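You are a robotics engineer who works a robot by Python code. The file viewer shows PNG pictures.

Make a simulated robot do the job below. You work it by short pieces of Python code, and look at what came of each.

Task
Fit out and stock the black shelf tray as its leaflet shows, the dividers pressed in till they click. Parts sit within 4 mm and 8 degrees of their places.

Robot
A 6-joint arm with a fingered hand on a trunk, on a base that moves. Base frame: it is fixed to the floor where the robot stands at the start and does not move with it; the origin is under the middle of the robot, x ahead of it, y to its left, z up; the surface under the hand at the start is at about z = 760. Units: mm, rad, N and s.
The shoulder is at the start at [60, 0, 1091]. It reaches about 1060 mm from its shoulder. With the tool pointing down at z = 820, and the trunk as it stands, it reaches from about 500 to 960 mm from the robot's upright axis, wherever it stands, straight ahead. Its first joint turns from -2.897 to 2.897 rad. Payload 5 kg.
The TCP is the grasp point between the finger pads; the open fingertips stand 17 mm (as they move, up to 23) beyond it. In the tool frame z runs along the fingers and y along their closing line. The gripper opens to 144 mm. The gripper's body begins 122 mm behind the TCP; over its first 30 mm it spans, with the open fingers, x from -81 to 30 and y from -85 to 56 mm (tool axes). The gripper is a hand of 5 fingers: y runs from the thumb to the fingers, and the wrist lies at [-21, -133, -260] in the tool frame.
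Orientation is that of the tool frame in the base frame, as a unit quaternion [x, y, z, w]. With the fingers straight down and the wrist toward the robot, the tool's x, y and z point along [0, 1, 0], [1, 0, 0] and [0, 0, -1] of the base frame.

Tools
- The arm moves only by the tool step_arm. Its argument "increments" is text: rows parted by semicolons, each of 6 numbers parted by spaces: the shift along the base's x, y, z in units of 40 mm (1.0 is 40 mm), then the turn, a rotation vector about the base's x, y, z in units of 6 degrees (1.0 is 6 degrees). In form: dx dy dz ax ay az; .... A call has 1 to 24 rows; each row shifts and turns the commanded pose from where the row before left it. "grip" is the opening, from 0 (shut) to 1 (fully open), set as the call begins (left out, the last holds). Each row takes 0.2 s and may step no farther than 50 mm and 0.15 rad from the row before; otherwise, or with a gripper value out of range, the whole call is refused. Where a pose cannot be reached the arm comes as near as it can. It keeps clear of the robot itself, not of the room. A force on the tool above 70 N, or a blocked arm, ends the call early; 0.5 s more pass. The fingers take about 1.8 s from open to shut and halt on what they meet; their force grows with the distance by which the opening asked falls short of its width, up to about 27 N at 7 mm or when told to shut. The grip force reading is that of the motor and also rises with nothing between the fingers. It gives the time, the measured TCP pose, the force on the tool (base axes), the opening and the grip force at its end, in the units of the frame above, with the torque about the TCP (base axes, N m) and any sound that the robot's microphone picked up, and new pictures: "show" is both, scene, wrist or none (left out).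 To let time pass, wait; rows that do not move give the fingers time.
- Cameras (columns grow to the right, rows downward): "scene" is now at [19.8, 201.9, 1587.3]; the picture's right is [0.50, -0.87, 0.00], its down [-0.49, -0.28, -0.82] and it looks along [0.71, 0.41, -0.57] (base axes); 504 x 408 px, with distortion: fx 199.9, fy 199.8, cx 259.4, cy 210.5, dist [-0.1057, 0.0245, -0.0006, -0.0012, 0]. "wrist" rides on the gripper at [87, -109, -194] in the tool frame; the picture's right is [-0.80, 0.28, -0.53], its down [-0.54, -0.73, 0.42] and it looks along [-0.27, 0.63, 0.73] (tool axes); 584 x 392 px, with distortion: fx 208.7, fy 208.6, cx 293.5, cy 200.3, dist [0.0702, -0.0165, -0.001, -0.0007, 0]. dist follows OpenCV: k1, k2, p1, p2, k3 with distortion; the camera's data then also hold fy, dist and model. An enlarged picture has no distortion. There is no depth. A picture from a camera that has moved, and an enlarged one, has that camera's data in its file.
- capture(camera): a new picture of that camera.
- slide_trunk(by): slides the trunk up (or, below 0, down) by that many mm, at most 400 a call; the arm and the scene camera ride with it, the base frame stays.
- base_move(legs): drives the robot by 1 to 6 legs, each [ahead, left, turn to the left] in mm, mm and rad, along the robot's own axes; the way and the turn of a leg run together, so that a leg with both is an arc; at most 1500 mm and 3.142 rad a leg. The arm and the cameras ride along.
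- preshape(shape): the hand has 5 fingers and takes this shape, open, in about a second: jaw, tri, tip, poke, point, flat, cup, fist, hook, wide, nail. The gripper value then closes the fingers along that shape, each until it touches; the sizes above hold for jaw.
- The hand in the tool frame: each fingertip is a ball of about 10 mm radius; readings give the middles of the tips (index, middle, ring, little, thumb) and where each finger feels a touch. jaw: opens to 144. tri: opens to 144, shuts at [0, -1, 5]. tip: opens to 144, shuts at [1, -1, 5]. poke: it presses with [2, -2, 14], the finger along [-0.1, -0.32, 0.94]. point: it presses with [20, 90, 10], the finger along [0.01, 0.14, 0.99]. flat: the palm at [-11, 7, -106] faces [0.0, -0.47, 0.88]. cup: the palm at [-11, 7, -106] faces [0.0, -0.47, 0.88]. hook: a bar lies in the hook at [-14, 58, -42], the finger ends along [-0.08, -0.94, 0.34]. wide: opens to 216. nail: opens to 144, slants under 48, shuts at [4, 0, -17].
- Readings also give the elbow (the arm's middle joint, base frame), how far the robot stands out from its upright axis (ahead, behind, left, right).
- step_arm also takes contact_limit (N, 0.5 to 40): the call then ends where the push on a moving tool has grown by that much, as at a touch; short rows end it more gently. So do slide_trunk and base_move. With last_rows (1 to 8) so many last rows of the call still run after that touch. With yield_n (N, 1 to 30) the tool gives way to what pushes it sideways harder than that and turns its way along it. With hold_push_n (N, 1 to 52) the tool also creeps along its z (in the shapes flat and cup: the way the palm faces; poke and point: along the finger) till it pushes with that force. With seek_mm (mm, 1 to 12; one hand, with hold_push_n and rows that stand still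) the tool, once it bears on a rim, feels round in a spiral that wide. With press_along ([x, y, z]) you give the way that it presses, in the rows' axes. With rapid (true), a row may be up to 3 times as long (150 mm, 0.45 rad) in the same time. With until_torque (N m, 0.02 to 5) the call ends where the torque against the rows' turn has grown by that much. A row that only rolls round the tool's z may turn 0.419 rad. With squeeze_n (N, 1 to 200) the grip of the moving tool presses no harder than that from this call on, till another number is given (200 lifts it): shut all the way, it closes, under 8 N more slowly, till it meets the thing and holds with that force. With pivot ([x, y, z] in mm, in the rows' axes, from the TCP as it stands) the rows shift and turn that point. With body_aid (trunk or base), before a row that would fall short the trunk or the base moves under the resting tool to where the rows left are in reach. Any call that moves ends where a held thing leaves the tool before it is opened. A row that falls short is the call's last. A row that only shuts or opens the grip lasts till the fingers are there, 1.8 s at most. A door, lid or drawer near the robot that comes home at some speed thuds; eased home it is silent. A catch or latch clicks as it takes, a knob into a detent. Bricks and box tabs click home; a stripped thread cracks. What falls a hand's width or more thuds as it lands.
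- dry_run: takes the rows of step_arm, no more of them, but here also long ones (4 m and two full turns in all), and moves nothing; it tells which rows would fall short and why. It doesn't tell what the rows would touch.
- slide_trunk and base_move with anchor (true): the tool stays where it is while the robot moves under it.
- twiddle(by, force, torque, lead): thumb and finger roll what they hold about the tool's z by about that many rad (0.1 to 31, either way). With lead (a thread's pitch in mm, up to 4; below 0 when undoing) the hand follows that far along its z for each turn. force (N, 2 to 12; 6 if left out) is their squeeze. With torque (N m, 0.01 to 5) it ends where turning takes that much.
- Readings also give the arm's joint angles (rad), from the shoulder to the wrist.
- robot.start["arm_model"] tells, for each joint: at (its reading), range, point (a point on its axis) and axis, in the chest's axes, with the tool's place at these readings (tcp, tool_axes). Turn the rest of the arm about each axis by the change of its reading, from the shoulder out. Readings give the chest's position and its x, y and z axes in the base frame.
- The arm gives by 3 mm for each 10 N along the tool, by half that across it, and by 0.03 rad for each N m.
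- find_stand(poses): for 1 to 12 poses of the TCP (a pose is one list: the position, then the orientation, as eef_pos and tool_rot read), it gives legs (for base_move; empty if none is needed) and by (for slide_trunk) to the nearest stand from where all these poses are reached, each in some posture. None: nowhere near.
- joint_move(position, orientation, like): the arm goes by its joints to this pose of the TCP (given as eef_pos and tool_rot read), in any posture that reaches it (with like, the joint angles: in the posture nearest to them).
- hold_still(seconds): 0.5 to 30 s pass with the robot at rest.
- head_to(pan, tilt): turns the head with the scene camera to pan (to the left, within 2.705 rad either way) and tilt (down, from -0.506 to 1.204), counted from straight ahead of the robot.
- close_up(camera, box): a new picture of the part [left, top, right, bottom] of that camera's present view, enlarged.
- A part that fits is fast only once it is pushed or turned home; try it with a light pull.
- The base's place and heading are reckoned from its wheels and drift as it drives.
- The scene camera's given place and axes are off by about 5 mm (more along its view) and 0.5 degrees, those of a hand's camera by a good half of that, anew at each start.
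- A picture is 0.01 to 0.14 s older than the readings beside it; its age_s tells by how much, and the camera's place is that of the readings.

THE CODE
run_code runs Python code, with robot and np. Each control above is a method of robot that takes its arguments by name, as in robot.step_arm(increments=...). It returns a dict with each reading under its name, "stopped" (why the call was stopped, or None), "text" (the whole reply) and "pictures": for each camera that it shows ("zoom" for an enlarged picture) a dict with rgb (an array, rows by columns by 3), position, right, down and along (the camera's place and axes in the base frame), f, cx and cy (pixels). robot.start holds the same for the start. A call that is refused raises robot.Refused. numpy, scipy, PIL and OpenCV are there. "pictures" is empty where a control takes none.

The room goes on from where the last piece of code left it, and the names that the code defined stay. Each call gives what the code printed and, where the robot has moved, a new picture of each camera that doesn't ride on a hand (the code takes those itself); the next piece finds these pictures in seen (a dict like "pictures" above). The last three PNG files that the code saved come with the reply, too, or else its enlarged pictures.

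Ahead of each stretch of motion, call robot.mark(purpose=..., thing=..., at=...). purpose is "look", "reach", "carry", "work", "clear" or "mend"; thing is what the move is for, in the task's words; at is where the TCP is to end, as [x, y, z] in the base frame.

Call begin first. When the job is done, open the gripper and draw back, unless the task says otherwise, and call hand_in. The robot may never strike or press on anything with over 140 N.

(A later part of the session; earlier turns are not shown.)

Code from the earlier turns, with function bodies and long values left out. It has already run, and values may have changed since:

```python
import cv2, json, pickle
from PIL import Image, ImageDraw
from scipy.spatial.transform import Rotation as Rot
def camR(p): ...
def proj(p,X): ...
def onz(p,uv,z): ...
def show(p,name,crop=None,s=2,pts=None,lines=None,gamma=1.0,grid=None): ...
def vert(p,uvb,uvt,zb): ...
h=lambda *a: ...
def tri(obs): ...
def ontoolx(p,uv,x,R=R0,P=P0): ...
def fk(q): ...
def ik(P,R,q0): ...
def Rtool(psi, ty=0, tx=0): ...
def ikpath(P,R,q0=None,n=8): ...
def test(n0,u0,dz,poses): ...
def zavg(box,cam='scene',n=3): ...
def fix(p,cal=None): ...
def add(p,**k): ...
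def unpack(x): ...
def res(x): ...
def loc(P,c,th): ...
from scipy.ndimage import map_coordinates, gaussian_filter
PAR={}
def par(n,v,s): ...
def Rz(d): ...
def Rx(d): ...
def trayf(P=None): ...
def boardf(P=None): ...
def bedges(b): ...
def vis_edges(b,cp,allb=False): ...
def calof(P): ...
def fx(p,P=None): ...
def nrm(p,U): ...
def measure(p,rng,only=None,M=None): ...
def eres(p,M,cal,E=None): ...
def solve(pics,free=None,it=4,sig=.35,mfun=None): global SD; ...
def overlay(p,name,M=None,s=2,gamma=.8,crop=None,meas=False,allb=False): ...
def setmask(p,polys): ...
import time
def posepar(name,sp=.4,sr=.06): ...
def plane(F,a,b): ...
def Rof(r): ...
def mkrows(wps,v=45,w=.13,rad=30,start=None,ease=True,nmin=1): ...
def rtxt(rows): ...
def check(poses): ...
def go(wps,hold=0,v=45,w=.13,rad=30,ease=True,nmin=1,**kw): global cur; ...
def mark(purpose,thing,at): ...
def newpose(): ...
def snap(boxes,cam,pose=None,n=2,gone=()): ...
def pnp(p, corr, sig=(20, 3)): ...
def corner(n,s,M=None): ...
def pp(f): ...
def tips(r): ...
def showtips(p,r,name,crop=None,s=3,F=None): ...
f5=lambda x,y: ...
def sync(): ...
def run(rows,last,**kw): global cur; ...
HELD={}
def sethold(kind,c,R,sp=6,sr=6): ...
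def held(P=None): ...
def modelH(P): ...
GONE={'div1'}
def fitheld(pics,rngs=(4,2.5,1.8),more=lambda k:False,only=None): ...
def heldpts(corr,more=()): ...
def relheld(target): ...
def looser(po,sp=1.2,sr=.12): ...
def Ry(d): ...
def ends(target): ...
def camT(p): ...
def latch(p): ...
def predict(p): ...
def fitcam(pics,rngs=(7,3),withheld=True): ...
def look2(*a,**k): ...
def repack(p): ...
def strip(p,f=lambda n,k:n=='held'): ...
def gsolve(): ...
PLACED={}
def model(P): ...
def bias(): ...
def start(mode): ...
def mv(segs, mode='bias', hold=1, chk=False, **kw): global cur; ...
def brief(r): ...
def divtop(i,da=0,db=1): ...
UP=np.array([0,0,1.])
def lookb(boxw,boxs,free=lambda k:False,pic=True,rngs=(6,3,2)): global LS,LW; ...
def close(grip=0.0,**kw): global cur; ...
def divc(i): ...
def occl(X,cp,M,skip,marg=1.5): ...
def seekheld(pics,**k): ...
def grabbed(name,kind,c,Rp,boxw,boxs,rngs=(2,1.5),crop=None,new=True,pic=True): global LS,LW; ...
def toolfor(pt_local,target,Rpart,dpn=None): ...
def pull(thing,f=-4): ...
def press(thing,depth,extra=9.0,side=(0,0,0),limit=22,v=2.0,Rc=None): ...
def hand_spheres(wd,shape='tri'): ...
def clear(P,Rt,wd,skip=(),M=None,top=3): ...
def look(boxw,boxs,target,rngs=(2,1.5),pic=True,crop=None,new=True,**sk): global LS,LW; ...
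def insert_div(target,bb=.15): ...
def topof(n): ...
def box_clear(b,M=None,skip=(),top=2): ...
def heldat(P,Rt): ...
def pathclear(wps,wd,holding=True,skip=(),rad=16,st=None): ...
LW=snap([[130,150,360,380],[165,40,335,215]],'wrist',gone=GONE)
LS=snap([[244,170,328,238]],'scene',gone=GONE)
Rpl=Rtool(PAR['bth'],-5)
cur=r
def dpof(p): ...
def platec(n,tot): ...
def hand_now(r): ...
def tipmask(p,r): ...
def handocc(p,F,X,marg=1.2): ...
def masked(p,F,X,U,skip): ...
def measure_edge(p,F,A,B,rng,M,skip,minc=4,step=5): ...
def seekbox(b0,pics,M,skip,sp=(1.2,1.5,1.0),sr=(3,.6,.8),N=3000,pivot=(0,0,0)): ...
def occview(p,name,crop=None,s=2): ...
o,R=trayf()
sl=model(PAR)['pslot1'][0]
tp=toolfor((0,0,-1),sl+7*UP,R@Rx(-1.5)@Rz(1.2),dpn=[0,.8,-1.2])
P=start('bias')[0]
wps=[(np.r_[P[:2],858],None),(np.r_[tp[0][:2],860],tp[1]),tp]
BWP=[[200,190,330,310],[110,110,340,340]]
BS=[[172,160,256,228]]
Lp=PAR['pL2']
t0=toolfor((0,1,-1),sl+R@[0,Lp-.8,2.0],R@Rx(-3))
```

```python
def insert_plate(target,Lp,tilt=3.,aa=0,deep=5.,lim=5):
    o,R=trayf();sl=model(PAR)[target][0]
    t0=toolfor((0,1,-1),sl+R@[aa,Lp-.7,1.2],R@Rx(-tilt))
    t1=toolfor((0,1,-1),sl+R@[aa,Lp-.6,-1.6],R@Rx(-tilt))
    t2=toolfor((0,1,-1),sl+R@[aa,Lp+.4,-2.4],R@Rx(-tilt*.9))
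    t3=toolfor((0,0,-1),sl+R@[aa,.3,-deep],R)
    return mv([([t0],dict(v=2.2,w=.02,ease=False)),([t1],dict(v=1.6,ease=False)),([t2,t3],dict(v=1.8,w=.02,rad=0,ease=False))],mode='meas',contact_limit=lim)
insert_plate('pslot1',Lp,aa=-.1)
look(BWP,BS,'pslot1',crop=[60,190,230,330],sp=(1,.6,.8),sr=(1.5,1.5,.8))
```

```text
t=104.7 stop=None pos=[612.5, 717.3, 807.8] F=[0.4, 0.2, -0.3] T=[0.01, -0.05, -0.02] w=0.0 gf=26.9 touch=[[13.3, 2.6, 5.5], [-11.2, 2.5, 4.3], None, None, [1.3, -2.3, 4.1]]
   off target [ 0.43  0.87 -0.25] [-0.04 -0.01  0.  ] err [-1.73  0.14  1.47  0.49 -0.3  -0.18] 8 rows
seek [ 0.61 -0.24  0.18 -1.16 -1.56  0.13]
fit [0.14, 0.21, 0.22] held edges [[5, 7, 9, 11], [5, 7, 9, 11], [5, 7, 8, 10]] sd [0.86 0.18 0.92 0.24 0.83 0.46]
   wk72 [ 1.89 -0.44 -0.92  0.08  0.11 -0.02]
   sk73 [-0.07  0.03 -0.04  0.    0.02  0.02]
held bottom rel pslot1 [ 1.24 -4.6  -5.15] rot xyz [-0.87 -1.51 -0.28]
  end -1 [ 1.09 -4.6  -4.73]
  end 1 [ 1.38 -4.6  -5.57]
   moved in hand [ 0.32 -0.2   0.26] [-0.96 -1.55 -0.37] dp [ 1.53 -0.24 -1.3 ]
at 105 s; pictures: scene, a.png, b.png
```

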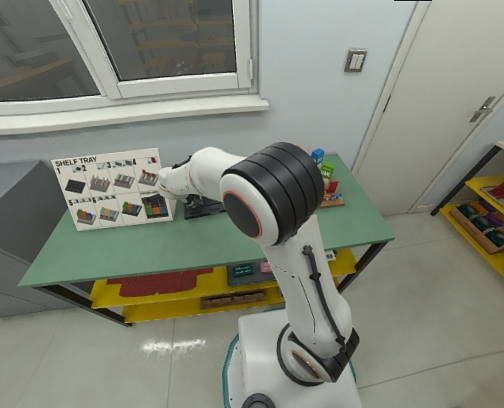

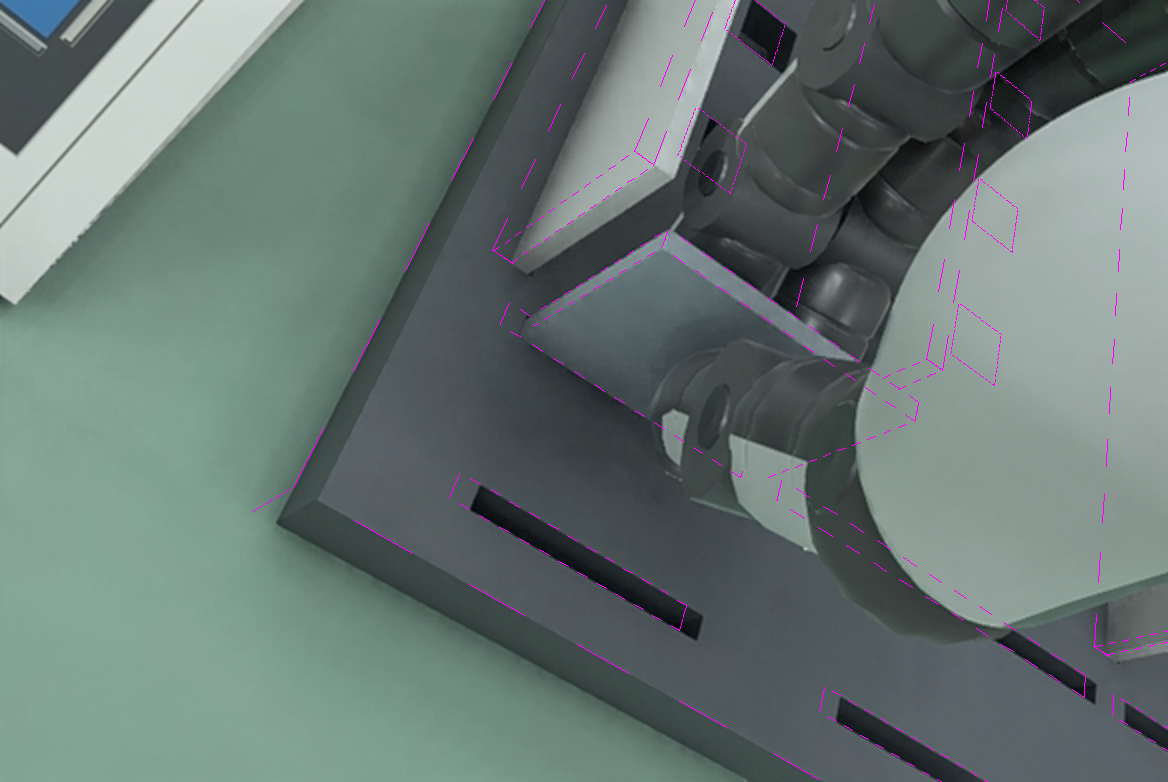

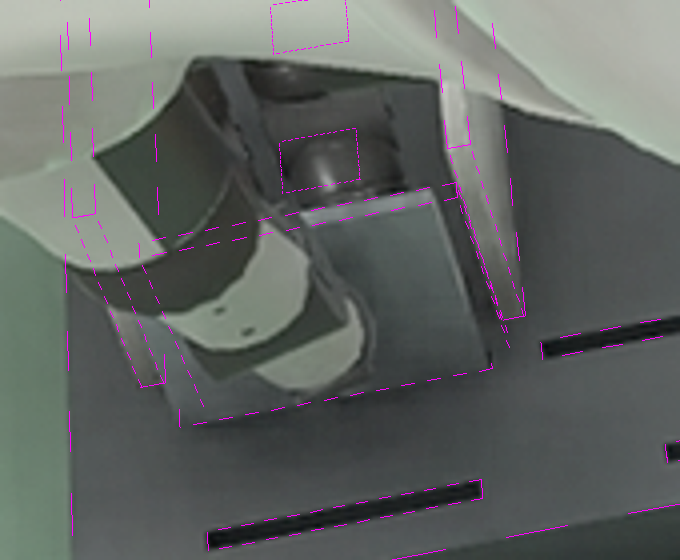

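```python
def seekcam(pics,M,sp=1.8,sr=.12,N=3000):
    rs=np.random.RandomState(1);S=[];po=pics[0]['pose'];d0=calof(PAR)['p_'+po]
    for p in pics:
        if p['pose']!=po: continue
        F=fx(p);Mp={k:v for k,v in M.items() if k not in p.get('gone',())}
        if 'gr' not in p:
            im=p['rgb'].astype(np.float32);p['gr']=[np.stack([gaussian_filter(im[...,i],1.0,order=o_) for i in range(3)],-1) for o_ in((0,1),(1,0))]
        L=[];Nn=[];H,W=p['rgb'].shape[:2]
        for n,b0 in Mp.items():
            if n=='held' or n in p.get('ignore',()): continue
            A,B=bedges(b0)
            for k in vis_edges(b0,F['position']):
                if min((A[k]-F['position'])@F['along'],(B[k]-F['position'])@F['along'])<20: continue
                ab=proj(F,[A[k],B[k]]);ln=np.linalg.norm(ab[1]-ab[0])
                if ln<6 or ln>5000: continue
                t=np.linspace(.1,.9,int(np.clip(ln/25,2,10)));X=A[k]+(B[k]-A[k])*t[:,None];U=proj(F,X)
                ok=(U[:,0]>15)&(U[:,0]<W-15)&(U[:,1]>15)&(U[:,1]<H-15)
                if not ok.any(): continue
                ok&=~occl(X,F['position'],Mp,n)&~masked(p,F,X,U,n);d=(ab[1]-ab[0])/ln
                for x in X[ok]: L.append(x);Nn.append([-d[1],d[0]])
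        if L: S.append((p,F,np.array(L),np.array(Nn)))
    def score(D):
        Rr=Rot.from_rotvec(np.radians(D[:,3:])).as_matrix();tot=0
        for p,F,L,Nn in S:
            c=np.einsum('nmi,nij->nmj',L[None]-F['position']-D[:,None,:3],Rr)@camR(F).T;u=c[...,0]/c[...,2]*F['f']+F['cx'];v=c[...,1]/c[...,2]*F['f']+F['cy']
            gx,gy=[cv2.remap(g,u.astype(np.float32),v.astype(np.float32),cv2.INTER_LINEAR) for g in p['gr']]
            tot=tot+np.sqrt(np.linalg.norm(gx*Nn[None,:,0,None]+gy*Nn[None,:,1,None],axis=-1)+.5).sum(1)
        return tot
    sg=np.r_[[sp]*3,[sr]*3];D=rs.randn(N,6)*sg;D[0]=0
    for f in(.4,.25,.12,.05):
        sc=score(D)-.5*((D/sg)**2).sum(1);top=D[np.argsort(-sc)[:30]];D=np.vstack([top,np.repeat(top,25,0)+rs.randn(750,6)*sg*f])
    d=D[np.argmax(score(D)-.5*((D/sg)**2).sum(1))]
    for i in range(6): PAR[f'p_{po}_{i}']=d0[i]+d[i]
def fitcam(pics,rngs=(3,2),withheld=True):
    poses={p['pose'] for p in pics}
    if withheld: predict(pics[0])
    seekcam(pics,modelH(PAR) if withheld else model(PAR))
    for rng in rngs:
        if withheld: predict(pics[0])
        M=modelH(PAR) if withheld else model(PAR)
        for p in pics: measure(p,rng,M=M,only=lambda n:n!='held')
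        e=solve(pics,free=lambda k:k.startswith('p_') and k[2:-2] in poses,it=2)
    return e
for i,v in enumerate([0,2.5,0,0,0,0]): PAR[f"p_{LW[0]['pose']}_{i}"]=v
t0=time.time();look(BWP,BS,'pslot1',crop=[60,190,230,330],sp=(.6,.6,.6),sr=(1.5,1.5,.8),new=False);print(time.time()-t0)
```

```text
seek [-0.08  0.25 -0.29  0.52  1.11  0.74]
fit [0.25, 0.15, 0.16] held edges [[5, 7, 9, 11], [5, 7, 9, 11], [5, 7, 8, 9, 10]] sd [0.81 0.16 0.91 0.23 0.69 0.43]
   wk72 [ 0.02  3.43 -1.37  0.03 -0.   -0.05]
   sk73 [-0.05  0.08 -0.09  0.    0.03  0.02]
held bottom rel pslot1 [-0.3   0.5  -5.15] rot xyz [0.11 0.17 0.62]
  end -1 [ 0.01  0.5  -5.2 ]
  end 1 [-0.6   0.5  -5.09]
   moved in hand [-0.82  0.75  0.13] [1.08 1.76 0.94] dp [-0.01  3.38 -1.39]
6.62343430519104
at 105 s; pictures: a.png, b.png
```

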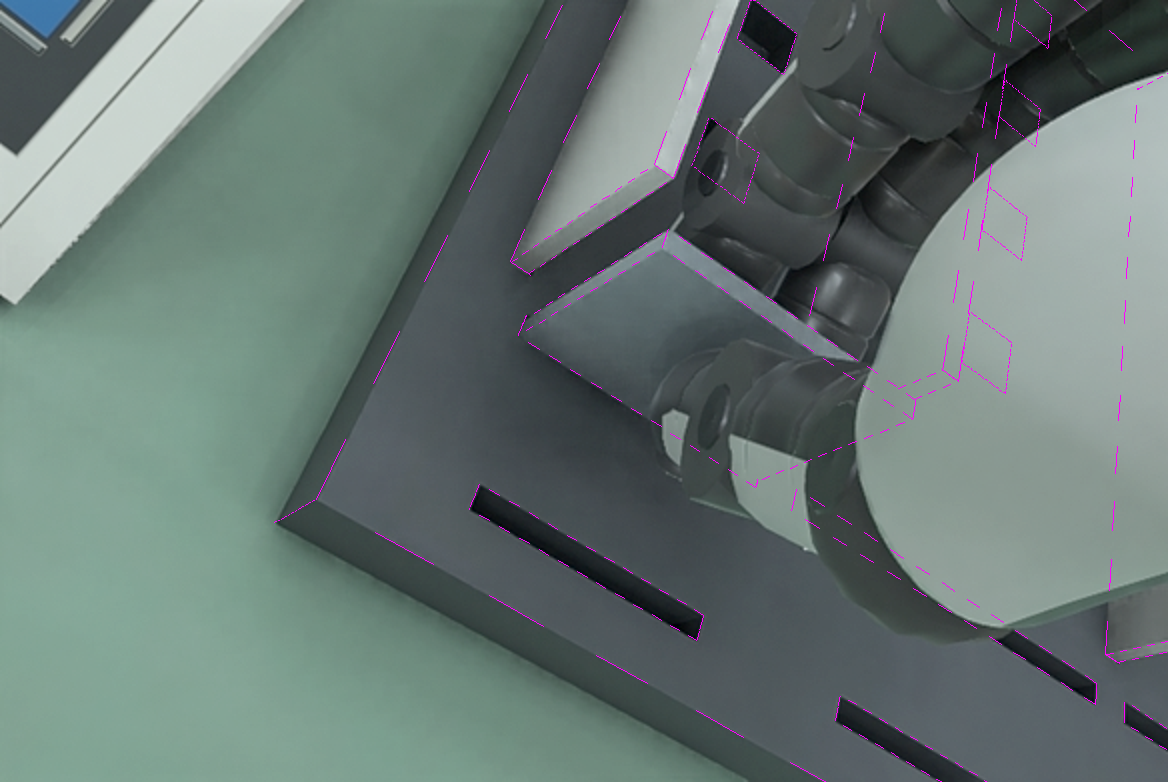

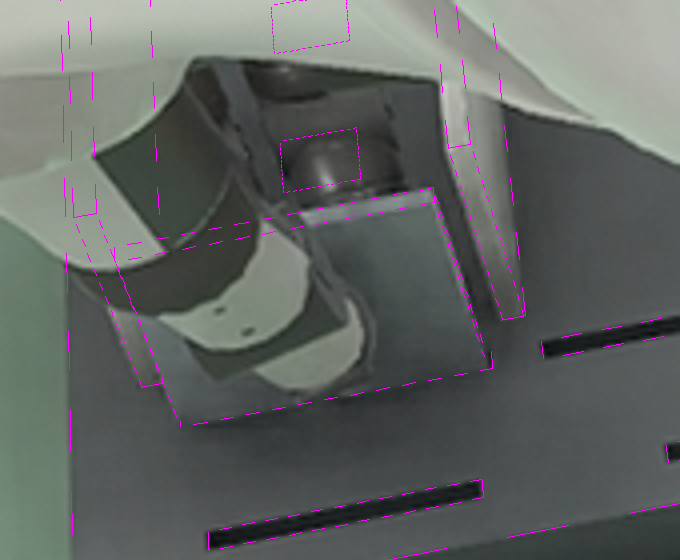

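```python
r=press('first short front plate',4.7,extra=8)
if r.get('heard'): pull('first short front plate',-4)
HELD['dp']=HELD['dp']*2
look(BWP,BS,'pslot1',pic=False,sp=(.6,.6,.8),sr=(1.5,1.5,.8))
```

```text
t=106.5 stop=None pos=[612.7, 717.7, 803.1] F=[-1.0, -2.2, 13.1] T=[0.01, 0.02, 0.01] w=0.5 gf=27.4 touch=[[12.9, 2.5, 5.0], [-10.9, 2.2, 3.9], None, None, [1.7, -2.2, 4.7]]
   off target [0.2 0.4 8. ] [ 0.21 -0.28  0.18] err [-1.53  0.54  9.47  0.7  -0.58  0.  ] 8 rows
seek [ 1.07 -0.99 -0.22 -0.73 -0.45 -0.  ]
fit [0.25, 0.12, 0.15] held edges [[5, 7, 9, 11], [5, 7, 9, 11], [5, 7, 8, 9, 10]] sd [0.82 0.16 0.9  0.25 0.73 0.42]
   sk75 [-0.04  0.04 -0.09 -0.01  0.03  0.01]
   wk74 [ 0.    1.67 -0.65 -0.13 -0.03  0.1 ]
held bottom rel pslot1 [  0.3    0.28 -10.57] rot xyz [0.07 0.12 0.48]
  end -1 [  0.54   0.28 -10.61]
  end 1 [  0.07   0.28 -10.54]
   moved in hand [ 0.28 -0.51  0.25] [-0.07  0.26 -0.16] dp [ 0.19  1.58 -0.45]
at 107 s; pictures: scene, z.png
```

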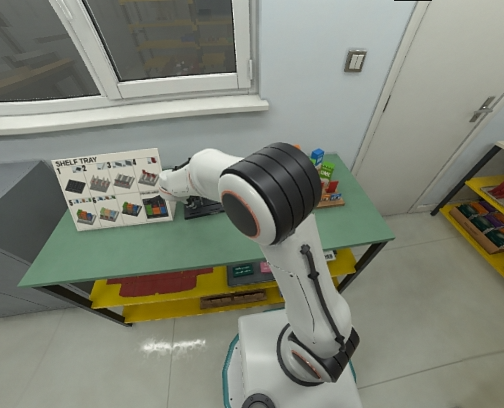

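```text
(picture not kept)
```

```python
pull('first short front plate',-3.5)
HELD['dp']=HELD['dp']*2
look(BWP,BS,'pslot1',pic=False,sp=(.6,.6,.8),sr=(1.5,1.5,.8))
```

```text
t=107.7 stop=None pos=[612.7, 717.0, 804.8] F=[-0.9, 0.8, 0.3] T=[0.03, -0.04, 0.04] w=0.2 gf=27.1 mean force=[0.82, 0.95, -0.55] touch=[[13.3, 2.3, 4.9], [-13.0, 2.0, 3.3], None, None, [0.0, -2.5, 3.9]]
   off target [ 0.   -0.7  -7.63] [-0.28  0.19 -0.18] err [-1.53 -0.16  1.84  0.42 -0.4  -0.18] 5 rows
seek [ 0.16 -0.47 -0.03 -0.1  -2.3  -0.36]
fit [0.25, 0.12, 0.09] held edges [[3, 5, 7, 9, 11], [5, 7, 9, 11], [5, 7, 8, 9, 10]] sd [0.36 0.12 0.56 0.21 0.7  0.41]
   wk76 [ 0.03  0.62 -0.74 -0.06 -0.06  0.02]
   sk77 [-0.02  0.03 -0.1  -0.01  0.02  0.01]
held bottom rel pslot1 [ 0.48  0.07 -8.7 ] rot xyz [ 0.17 -1.48  0.03]
  end -1 [ 0.49  0.07 -8.78]
  end 1 [ 0.46  0.07 -8.62]
   moved in hand [ 0.04 -0.37 -0.27] [ 0.19 -1.9  -0.42] dp [ 0.23  0.5  -0.52]
at 108 s; pictures: scene, z.png
```

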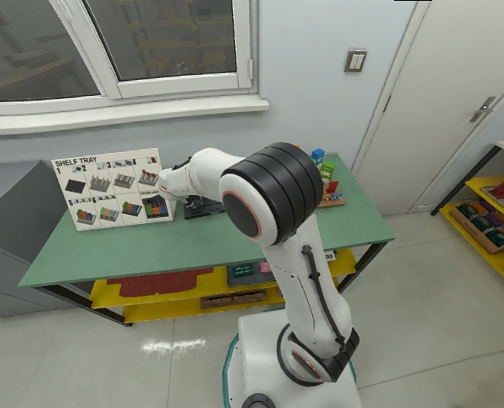

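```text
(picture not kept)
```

```python
r=press('first short front plate',1.7,extra=15,limit=26,v=2.6)
HELD['dp']=HELD['dp']*2
look(BWP,BS,'pslot1',pic=False,sp=(.6,.6,.8),sr=(1.5,1.5,.8))
```

```text
t=109.5 stop=None pos=[613.2, 718.2, 802.2] F=[-0.1, -2.8, 24.6] T=[-0.03, 0.03, 0.02] w=0.9 gf=27.1 touch=[[12.0, 1.8, 4.6], [-12.9, 1.9, 4.4], None, None, [-0.1, -1.6, 3.7]]
   off target [ 0.5  1.2 14.1] [ 0.59 -0.53  0.21] err [-1.03  1.04 15.94  1.02 -0.93  0.03] 8 rows
seek [ 0.4  -0.68  1.02 -1.09  1.16 -0.11]
fit [0.24, 0.13, 0.18] held edges [[3, 5, 7, 9, 11], [5, 7, 9, 11], [5, 7, 8, 9, 10]] sd [0.37 0.12 0.55 0.22 0.72 0.43]
   sk79 [-0.04  0.03 -0.11 -0.01  0.03  0.01]
   wk78 [-1.33  1.41 -0.74 -0.05 -0.03 -0.03]
held bottom rel pslot1 [  0.64   0.02 -10.68] rot xyz [-0.1   0.07  0.43]
  end -1 [  0.85   0.02 -10.63]
  end 1 [  0.43   0.02 -10.73]
   moved in hand [ 0.01 -0.31  0.93] [-0.58  2.16  0.34] dp [-1.25  1.17 -0.6 ]
at 110 s; pictures: scene, z.png
```

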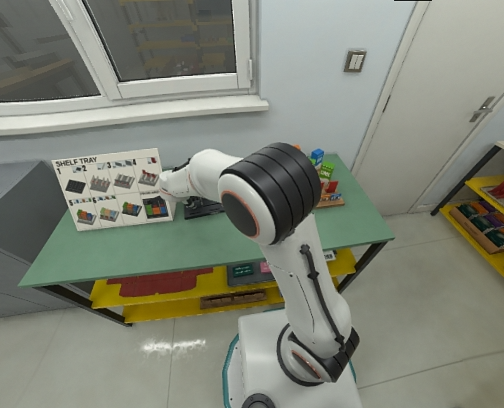

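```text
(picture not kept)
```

```python
PLACED['P1']=('pslot1',[0,0,19.6],[2,PAR['pL2'],19.6],'plate')
P,Rt=start('meas');mark('clear','first short front plate',P+45*UP)
mv([([(P+13.2*UP,None)],dict(v=5,ease=False))],mode='meas',hold=0)
top=topof('plL');P,Rt=start('bias');ob,Rb=boardf()
wps=[(np.r_[P[:2],856],None),(np.r_[top[:2],858],Rpl),(top+28*UP,Rpl)]
pathclear(wps,14,holding=False,skip=('P1',))
mark('reach','long front plate',top-7*UP)
mv([([(P+.5*UP,None)],dict(v=2,ease=False)),(wps,dict(v=40,rad=16))],grip=0.10,chk=True)
def lookb(boxw,boxs,free=lambda k:False,pic=True,rngs=(3,2)):
    global LW,LS
    LW=snap(boxw,'wrist',gone=GONE);LS=snap(boxs,'scene',gone=GONE) if boxs else []
    po=LW[0]['pose'];looser(po);poses={p['pose'] for p in LW+LS}
    for p in LW+LS: tipmask(p,cur)
    seekcam(LW,model(PAR))
    for rng in rngs:
        for p in LW+LS: measure(p,rng)
        e=solve(LW+LS,free=lambda k:(k.startswith('p_') and k[2:-2] in poses) or free(k),it=2)
    dp=HELD['dp']=dpof(LW[0]);print('fit',e,calof(PAR)['p_'+po],'dp',dp)
    if pic:
        overlay(LW[0],'a')
        if LS: overlay(LS[0],'b')
    else: Image.new('RGB',(8,8)).save('z.png')
    return dp
dp=lookb([[180,190,360,345],[60,40,260,240]],[[244,160,328,228]])
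```

```text
t=110.4 stop=None pos=[612.5, 717.8, 802.6] F=[2.9, -1.3, 3.3] T=[0.01, -0.05, 0.01] w=0.2 gf=27.0 touch=[[11.8, 2.1, 4.9], [-13.2, 2.3, 4.2], None, None, [0.6, -2.0, 3.6]]
   off target [ -0.7  -0.4 -12.8] [-0.43  0.57 -0.2 ] err [-1.73  0.64  3.14  0.58 -0.37 -0.17] 3 rows
hand [(5.0, 'D2'), (9.5, 'D1'), (15.8, 'plL'), (21.1, 'tray')] part []
ik err 0.0 min [-0.64 -0.    1.77 -1.11  0.4   0.06] max [-0.02  0.39  2.14 -0.33  0.67  1.11] step [0.09 0.06 0.08 0.12 0.04 0.17]
t=114.0 stop=None pos=[665.7, 394.4, 837.2] F=[0.7, 0.8, -0.4] T=[-0.05, -0.02, 0.01] w=14.5 gf=0.1
   off target [ 1.19 -0.63 -1.03] [0.23 0.12 0.07] err [-1.37 -0.95  1.03  0.68 -0.22 -0.13] 13 rows
fit [0.16, 0.11, 0.13] [ 0.75 -0.19 -0.62  0.02  0.12  0.12] dp [ 0.53  0.16 -0.91]
at 114 s; pictures: scene, a.png, b.png
```

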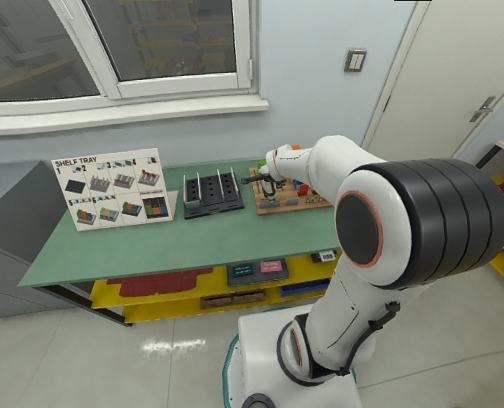

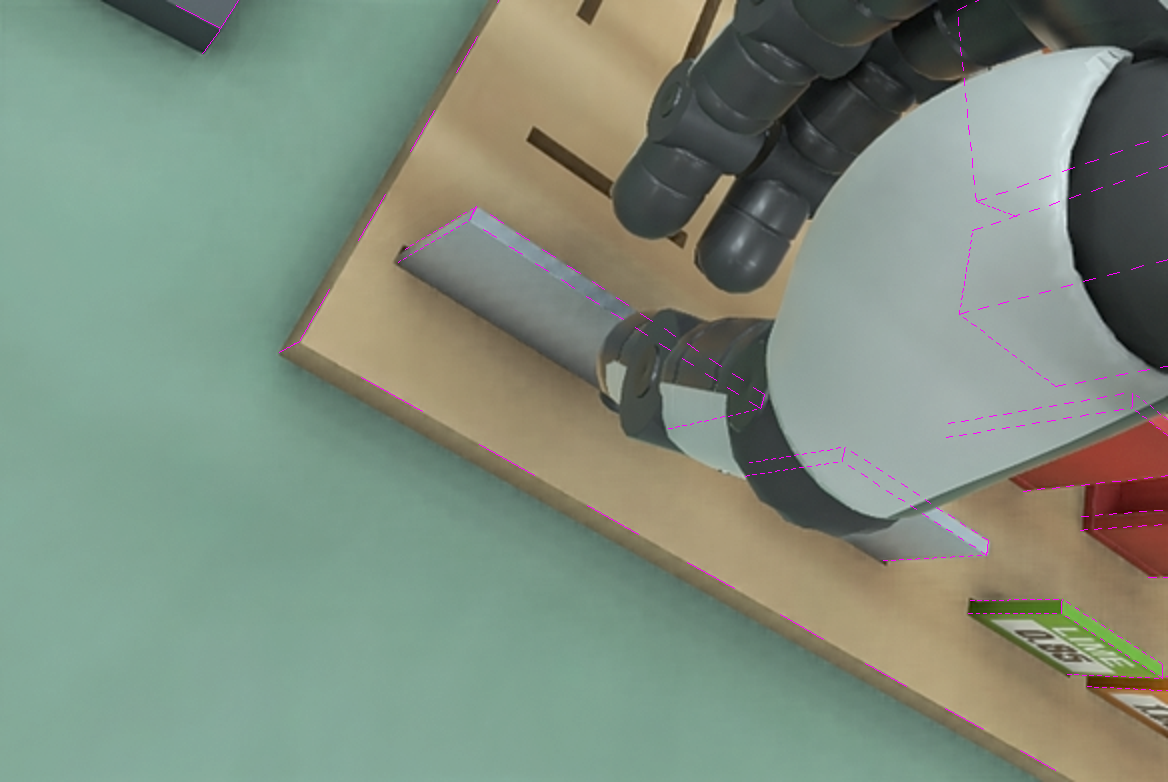

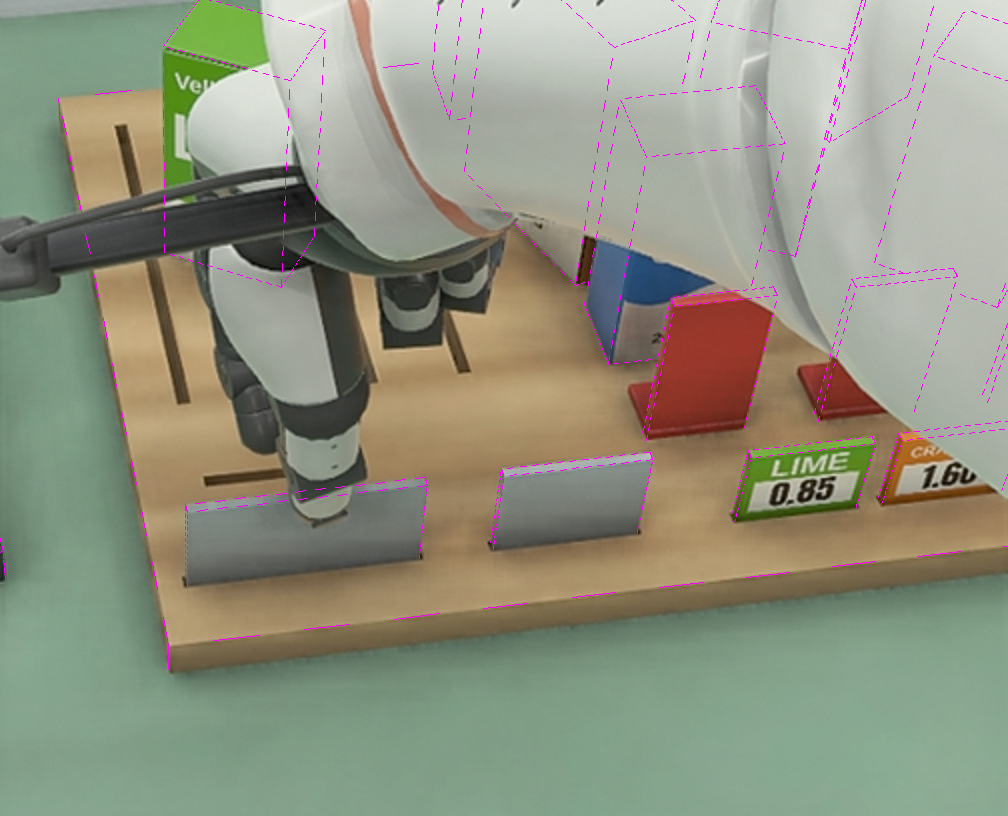

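```python
G=top-7*UP-dp+Rb@[1.2,0,0]
mark('reach','long front plate',G)
mv([([(G,Rpl)],dict(v=14))],mode='meas',hold=0)
close()
BWL=[[180,175,330,310],[110,110,340,340]]
c_,Rp=platec('plL',PAR['pTot'])
grabbed('plL','pL',c_+Rb@[1.5,0,0],Rp@Ry(3),[BWL[0],[60,60,260,260]],[[244,175,312,230]],pic=False)
assert cur['grip_force']>20 and sum(t is not None for t in cur['touch'])==3
o,R=trayf();sl=model(PAR)['pslot2'][0]
tp=toolfor((0,0,-1),sl+8*UP,R@Rx(-2)@Ry(-1),dpn=[0,1.5,-.7]);print(tp[0])
P=start('bias')[0];wps=[(np.r_[P[:2],858],None),(np.r_[tp[0][:2],860],tp[1]),tp]
pathclear(wps,2,st=[P+18*UP,start('bias')[1]])
mark('carry','long front plate',tp[0])
mv([([(P+18*UP,None)],dict(v=9,ease=False)),(wps,dict(v=38,rad=16))],chk=True)
HELD['dp']=np.array([0,2,-1.2]);BS=[[176,172,252,233]]
look(BWL,BS,'pslot2',sp=(1.5,1,1.2),sr=(1.5,3,2),N=5000)
```

```text
t=115.3 stop=None pos=[665.4, 395.8, 803.3] F=[0.1, 0.5, 0.7] T=[0.01, 0.01, -0.02] w=14.5 gf=0.0
   off target [ 0.26  0.59 -0.84] [-0.02  0.16 -0.03] err [-1.1  -0.36  0.19  0.66 -0.06 -0.15] 4 rows
t=116.4 stop=None pos=[664.7, 395.8, 804.5] F=[-0.7, -0.1, 0.6] T=[0.01, 0.03, 0.04] w=0.0 gf=27.1 mean force=[0.08, -0.07, 0.64] touch=[[12.0, 3.0, 5.5], [-12.7, 3.6, 4.7], None, None, [-0.5, -1.5, 5.5]]
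seek [ 0.78 -0.11  0.05  0.3   2.33  0.31]
fit [0.15, 0.13, 0.14] held edges [[5, 7, 9, 11], [5, 7, 9, 11], [5, 7, 8, 9, 11]] sd [0.44 0.13 0.54 0.23 0.75 0.26]
   wk82 [ 0.82  1.2  -0.8   0.02  0.06  0.01]
   sk83 [-0.   -0.   -0.03 -0.01  0.01  0.01]
held moved [ 0.86 -0.29  0.29] [-0.22  1.57 -0.11] in tool [-0.48  1.03 17.81] dp [ 0.65  1.28 -0.95]
[641.78 645.16 823.92]
hand [(22.7, 'D2'), (25.8, 'D3'), (31.8, 'P1'), (34.2, 'tray')] part [(7.1, 'tray'), (8.8, 'D3'), (9.8, 'D2'), (10.6, 'P1')]
ik err 0.0 min [-0.52  0.    1.87 -1.04  0.33  0.09] max [-0.02  0.28  2.17 -0.35  0.59  0.95] step [0.08 0.05 0.06 0.11 0.06 0.15]
t=120.0 stop=None pos=[642.7, 643.4, 822.3] F=[0.1, 0.0, 0.5] T=[0.0, 0.02, -0.01] w=0.0 gf=27.1 touch=[[11.7, 1.6, 4.7], [-11.7, 3.0, 4.1], None, None, [-0.3, -0.7, 4.8]]
   off target [ 0.92 -1.76 -1.62] [0.05 0.26 0.09] err [-1.3  -2.16  0.08  0.64  0.08 -0.01] 13 rows
seek [0.12 0.47 0.08 0.14 0.4  0.74]
fit [0.14, 0.14, 0.09] held edges [[2, 4, 5, 7, 9, 11], [4, 5, 7, 9, 11], [4, 5, 7, 8, 9, 10]] sd [0.25 0.07 0.31 0.15 0.16 0.19]
   sk85 [ 0.09  0.05 -0.15 -0.    0.01 -0.01]
   wk84 [ 0.49  1.74  0.93 -0.06  0.07  0.13]
held bottom rel pslot2 [-1.57 -0.52  7.22] rot xyz [-1.86 -0.05  0.77]
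  end -1 [-0.98 -0.5   8.65]
  end 1 [-2.16 -0.55  5.79]
   moved in hand [ 0.07  0.53 -0.01] [0.19 0.61 0.71] dp [0.39 1.92 0.78]
at 120 s; pictures: scene, a.png, b.png
```

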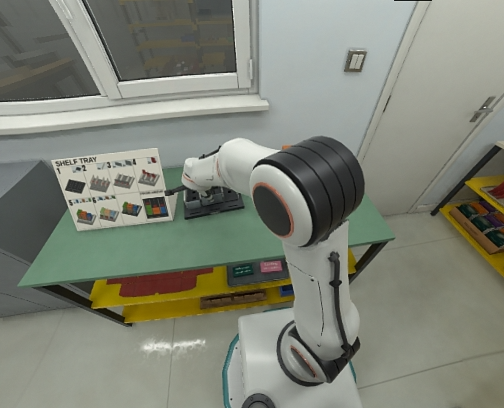

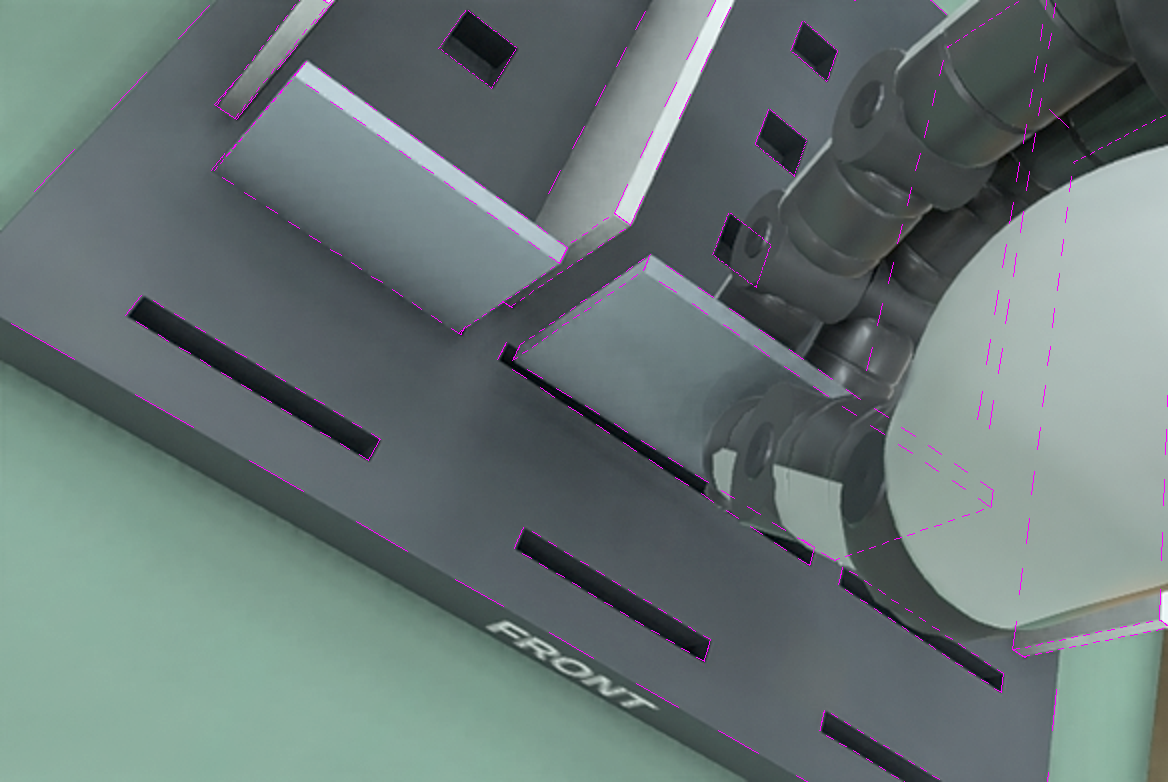

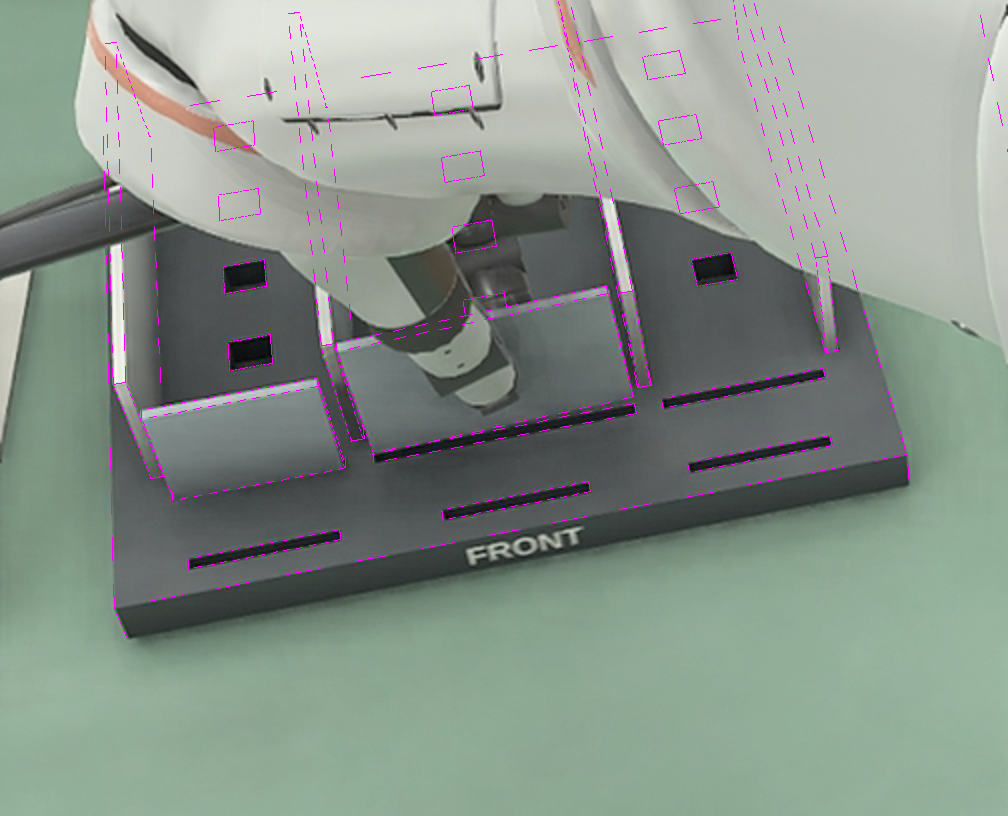

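```python
def insert_plate(target,Lp,tilt=2.2,aa=0,deep=11.5,lim=6):
    o,R=trayf();sl=model(PAR)[target][0]
    t0=toolfor((0,1,-1),sl+R@[aa,Lp-.7,1.4],R@Rx(-tilt))
    t1=toolfor((0,1,-1),sl+R@[aa,Lp-.6,-1.6],R@Rx(-tilt))
    t2=toolfor((0,1,-1),sl+R@[aa,Lp+.4,-2.4],R@Rx(-tilt*.9))
    t3=toolfor((0,0,-1),sl+R@[aa,.3,-5],R);t4=toolfor((0,0,-1),sl+R@[aa,.1,-deep],R)
    return mv([([t0],dict(v=2.6,w=.02,ease=False)),([t1],dict(v=1.6,ease=False)),([t2,t3],dict(v=1.8,w=.02,rad=0,ease=False)),([t4],dict(v=2.3,ease=False))],mode='meas',contact_limit=lim)
mark('work','long front plate into its slot',toolfor((0,0,-1),sl-10*UP,R)[0])
insert_plate('pslot2',PAR['pL1'])
HELD['dp']=HELD['dp']*1.5
look(BWL,BS,'pslot2',sp=(.8,.6,.8),sr=(1.5,1.5,.8))
```

```text
t=122.1 stop=stopped in row 8: the force on the tool changed by as much as was asked; the commanded pose now lies on the row's line, as far along as the tool got pos=[644.3, 645.3, 816.9] F=[-0.3, -1.0, 0.3] T=[0.07, -0.03, -0.02] w=0.0 gf=27.1 touch=[[12.9, 2.5, 5.1], [-13.8, 2.6, 5.1], None, None, [0.3, 0.2, 4.7]] stopped in row 8=the force on the tool changed by as much as was asked; the commanded pose now lies on the row's line, as far along as the tool got
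   off target [-0.19  1.96 13.27] [-0.92 -0.73 -0.01] err [-1.93 -0.62  1.2   0.56 -0.21 -0.12] 12 rows
seek [ 0.18  0.01 -0.38  1.13  0.39  0.61]
fit [0.17, 0.14, 0.07] held edges [[2, 4, 5, 7, 9, 11], [4, 5, 7, 9, 11], [4, 5, 7, 8, 9]] sd [0.26 0.07 0.33 0.16 0.16 0.2 ]
   sk87 [ 0.05  0.02 -0.1  -0.01  0.01  0.  ]
   wk86 [ 0.41  2.57  0.1  -0.04  0.03  0.06]
held bottom rel pslot2 [0.96 0.89 1.03] rot xyz [-0.37 -0.15  0.12]
  end -1 [1.06 0.89 1.31]
  end 1 [0.87 0.89 0.75]
   moved in hand [-0.38  0.03  0.42] [0.74 0.07 0.12] dp [0.37 2.61 0.05]
at 122 s; pictures: scene, a.png, b.png
```

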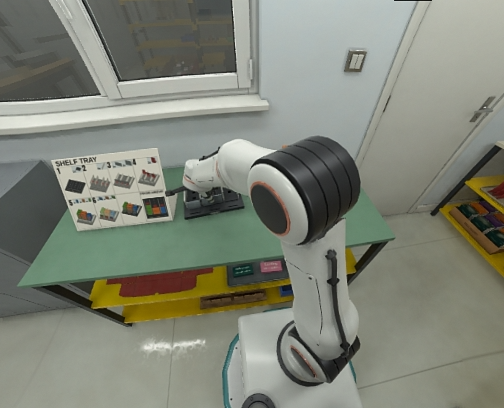

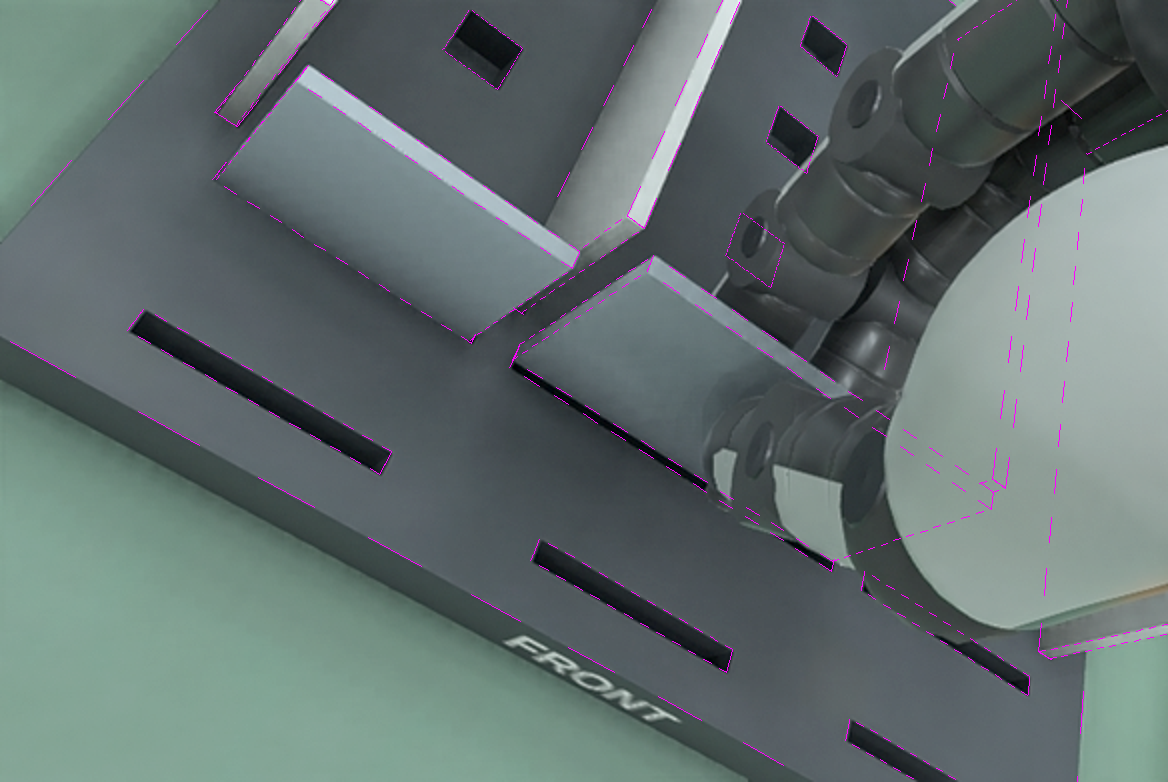

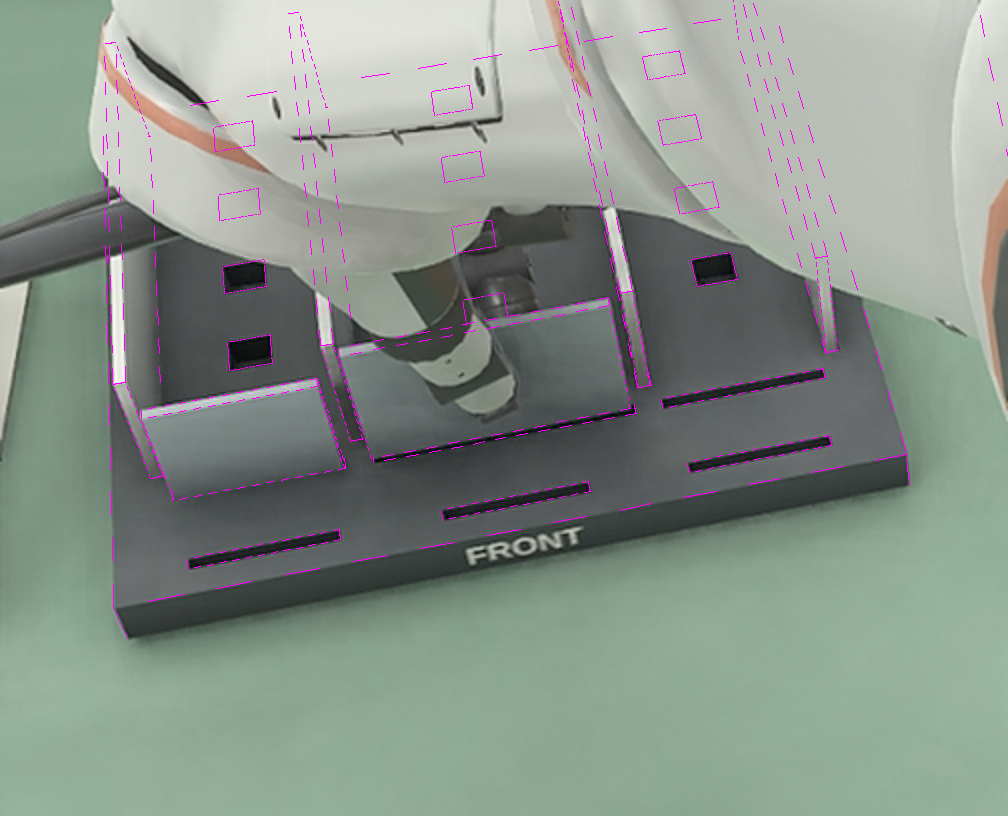

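```python
Lp=PAR['pL1'];aa=-.25
t0=toolfor((0,1,-1),sl+R@[aa,Lp-.6,.8],R@Rx(-1.5))
t1=toolfor((0,1,-1),sl+R@[aa,Lp-.5,-1.6],R@Rx(-1.5))
t3=toolfor((0,0,-1),sl+R@[aa,.2,-4.5],R);t4=toolfor((0,0,-1),sl+R@[aa,.1,-11.3],R)
mv([([t0],dict(v=1.5,w=.02,ease=False)),([t1],dict(v=1.3,ease=False)),([t3],dict(v=1.6,w=.02,ease=False)),([t4],dict(v=2.3,ease=False))],mode='meas',contact_limit=6)
HELD['dp']=HELD['dp']*1.5
look(BWL,BS,'pslot2',sp=(.8,.6,.8),sr=(1.5,1.5,.8))
```

```text
t=124.5 stop=None pos=[643.6, 644.4, 806.5] F=[-1.9, -1.1, 3.5] T=[0.04, 0.03, 0.03] w=0.0 gf=26.4 touch=[[13.1, 1.7, 4.9], [-12.9, 2.8, 4.5], None, None, [0.2, -0.7, 5.3]]
   off target [-0.1   0.5   1.91] [ 0.09  0.03 -0.12] err [-2.03 -0.12  3.12  0.65 -0.17 -0.25] 11 rows
seek [ 0.18 -0.09 -0.09 -0.5   0.39  0.12]
fit [0.19, 0.13, 0.07] held edges [[3, 5, 7, 9, 11], [5, 7, 9, 11], [5, 7, 8, 9]] sd [0.32 0.13 0.49 0.22 0.68 0.36]
   sk89 [ 0.05  0.01 -0.08 -0.01  0.    0.  ]
   wk88 [-0.22  0.98 -0.62  0.02  0.11  0.09]
held bottom rel pslot2 [ 0.23  0.05 -9.7 ] rot xyz [-0.3   0.57 -0.1 ]
  end -1 [ 0.16  0.05 -9.48]
  end 1 [ 0.31  0.05 -9.93]
   moved in hand [-0.07 -0.07  0.09] [-0.58  0.6  -0.03] dp [-0.47  1.29 -0.93]
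at 125 s; pictures: scene, a.png, b.png
```

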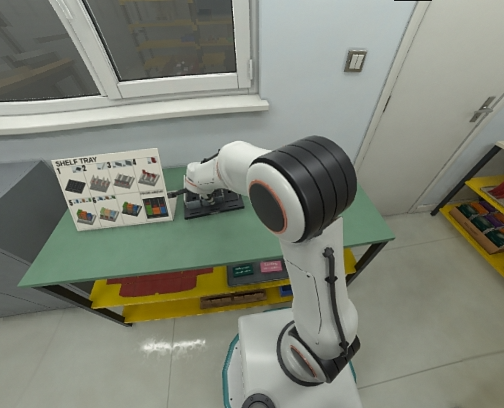

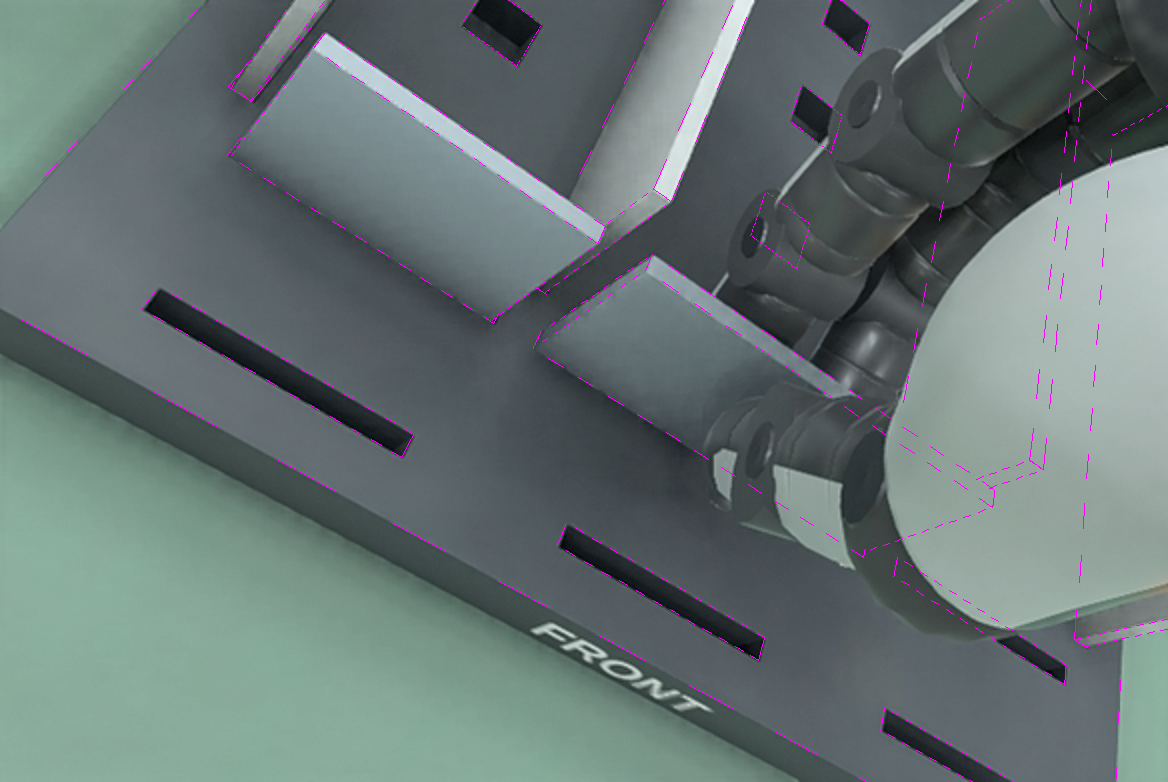

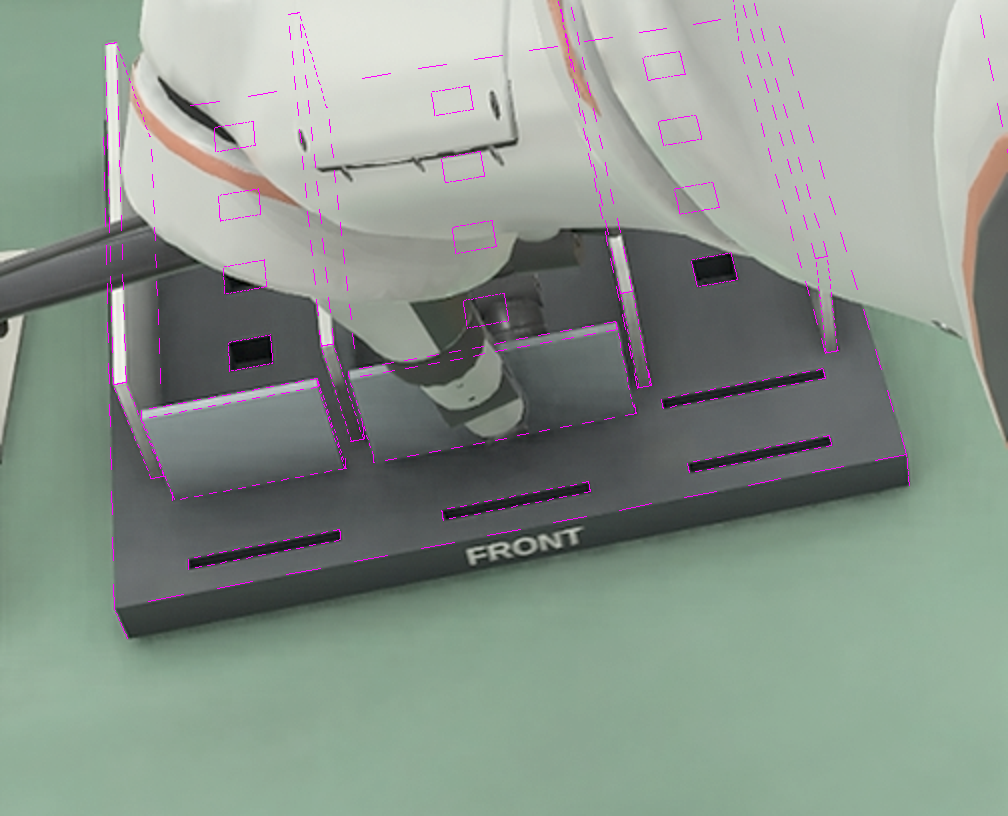

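```python
PLACED['P2']=('pslot2',[0,0,19.6],[2,PAR['pL1'],19.6],'plate')
top=topof('plS');P,Rt=start('bias')
mark('clear','long front plate',P+45*UP)
wps=[(np.r_[P[:2],856],None),(np.r_[top[:2],858],Rpl),(top+28*UP,Rpl)]
pathclear(wps+[(top-7*UP,None)],14,holding=False,skip=('P2','plS'))
mark('reach','second short front plate',top-7*UP)
mv([([(P+1.5*UP,None)],dict(v=2,ease=False)),(wps,dict(v=40,rad=16))],grip=0.10,chk=True)
dp=lookb([[180,190,360,345],[60,40,260,240]],[[250,160,334,228]])
```

```text
hand [(15.2, 'board'), (23.2, 'D2'), (23.6, 'D3'), (24.1, 'tray')] part []
ik err 0.0 min [-0.5   0.01  1.88 -1.07  0.4  -0.53] max [0.22 0.31 2.11 0.1  0.56 1.03] step [0.09 0.06 0.06 0.14 0.04 0.19]
t=128.1 stop=None pos=[691.8, 299.9, 836.8] F=[-1.0, 0.5, 0.0] T=[0.01, -0.02, 0.01] w=14.0 gf=0.1
   off target [-1.72  1.12 -1.43] [ 0.14  0.17 -0.28] err [-3.66  0.5  -0.22  0.67 -0.09 -0.45] 14 rows
fit [0.15, 0.13, 0.24] [ 0.57  0.87 -0.5  -0.07  0.17  0.09] dp [ 0.11  0.87 -0.82]
at 128 s; pictures: scene, a.png, b.png
```

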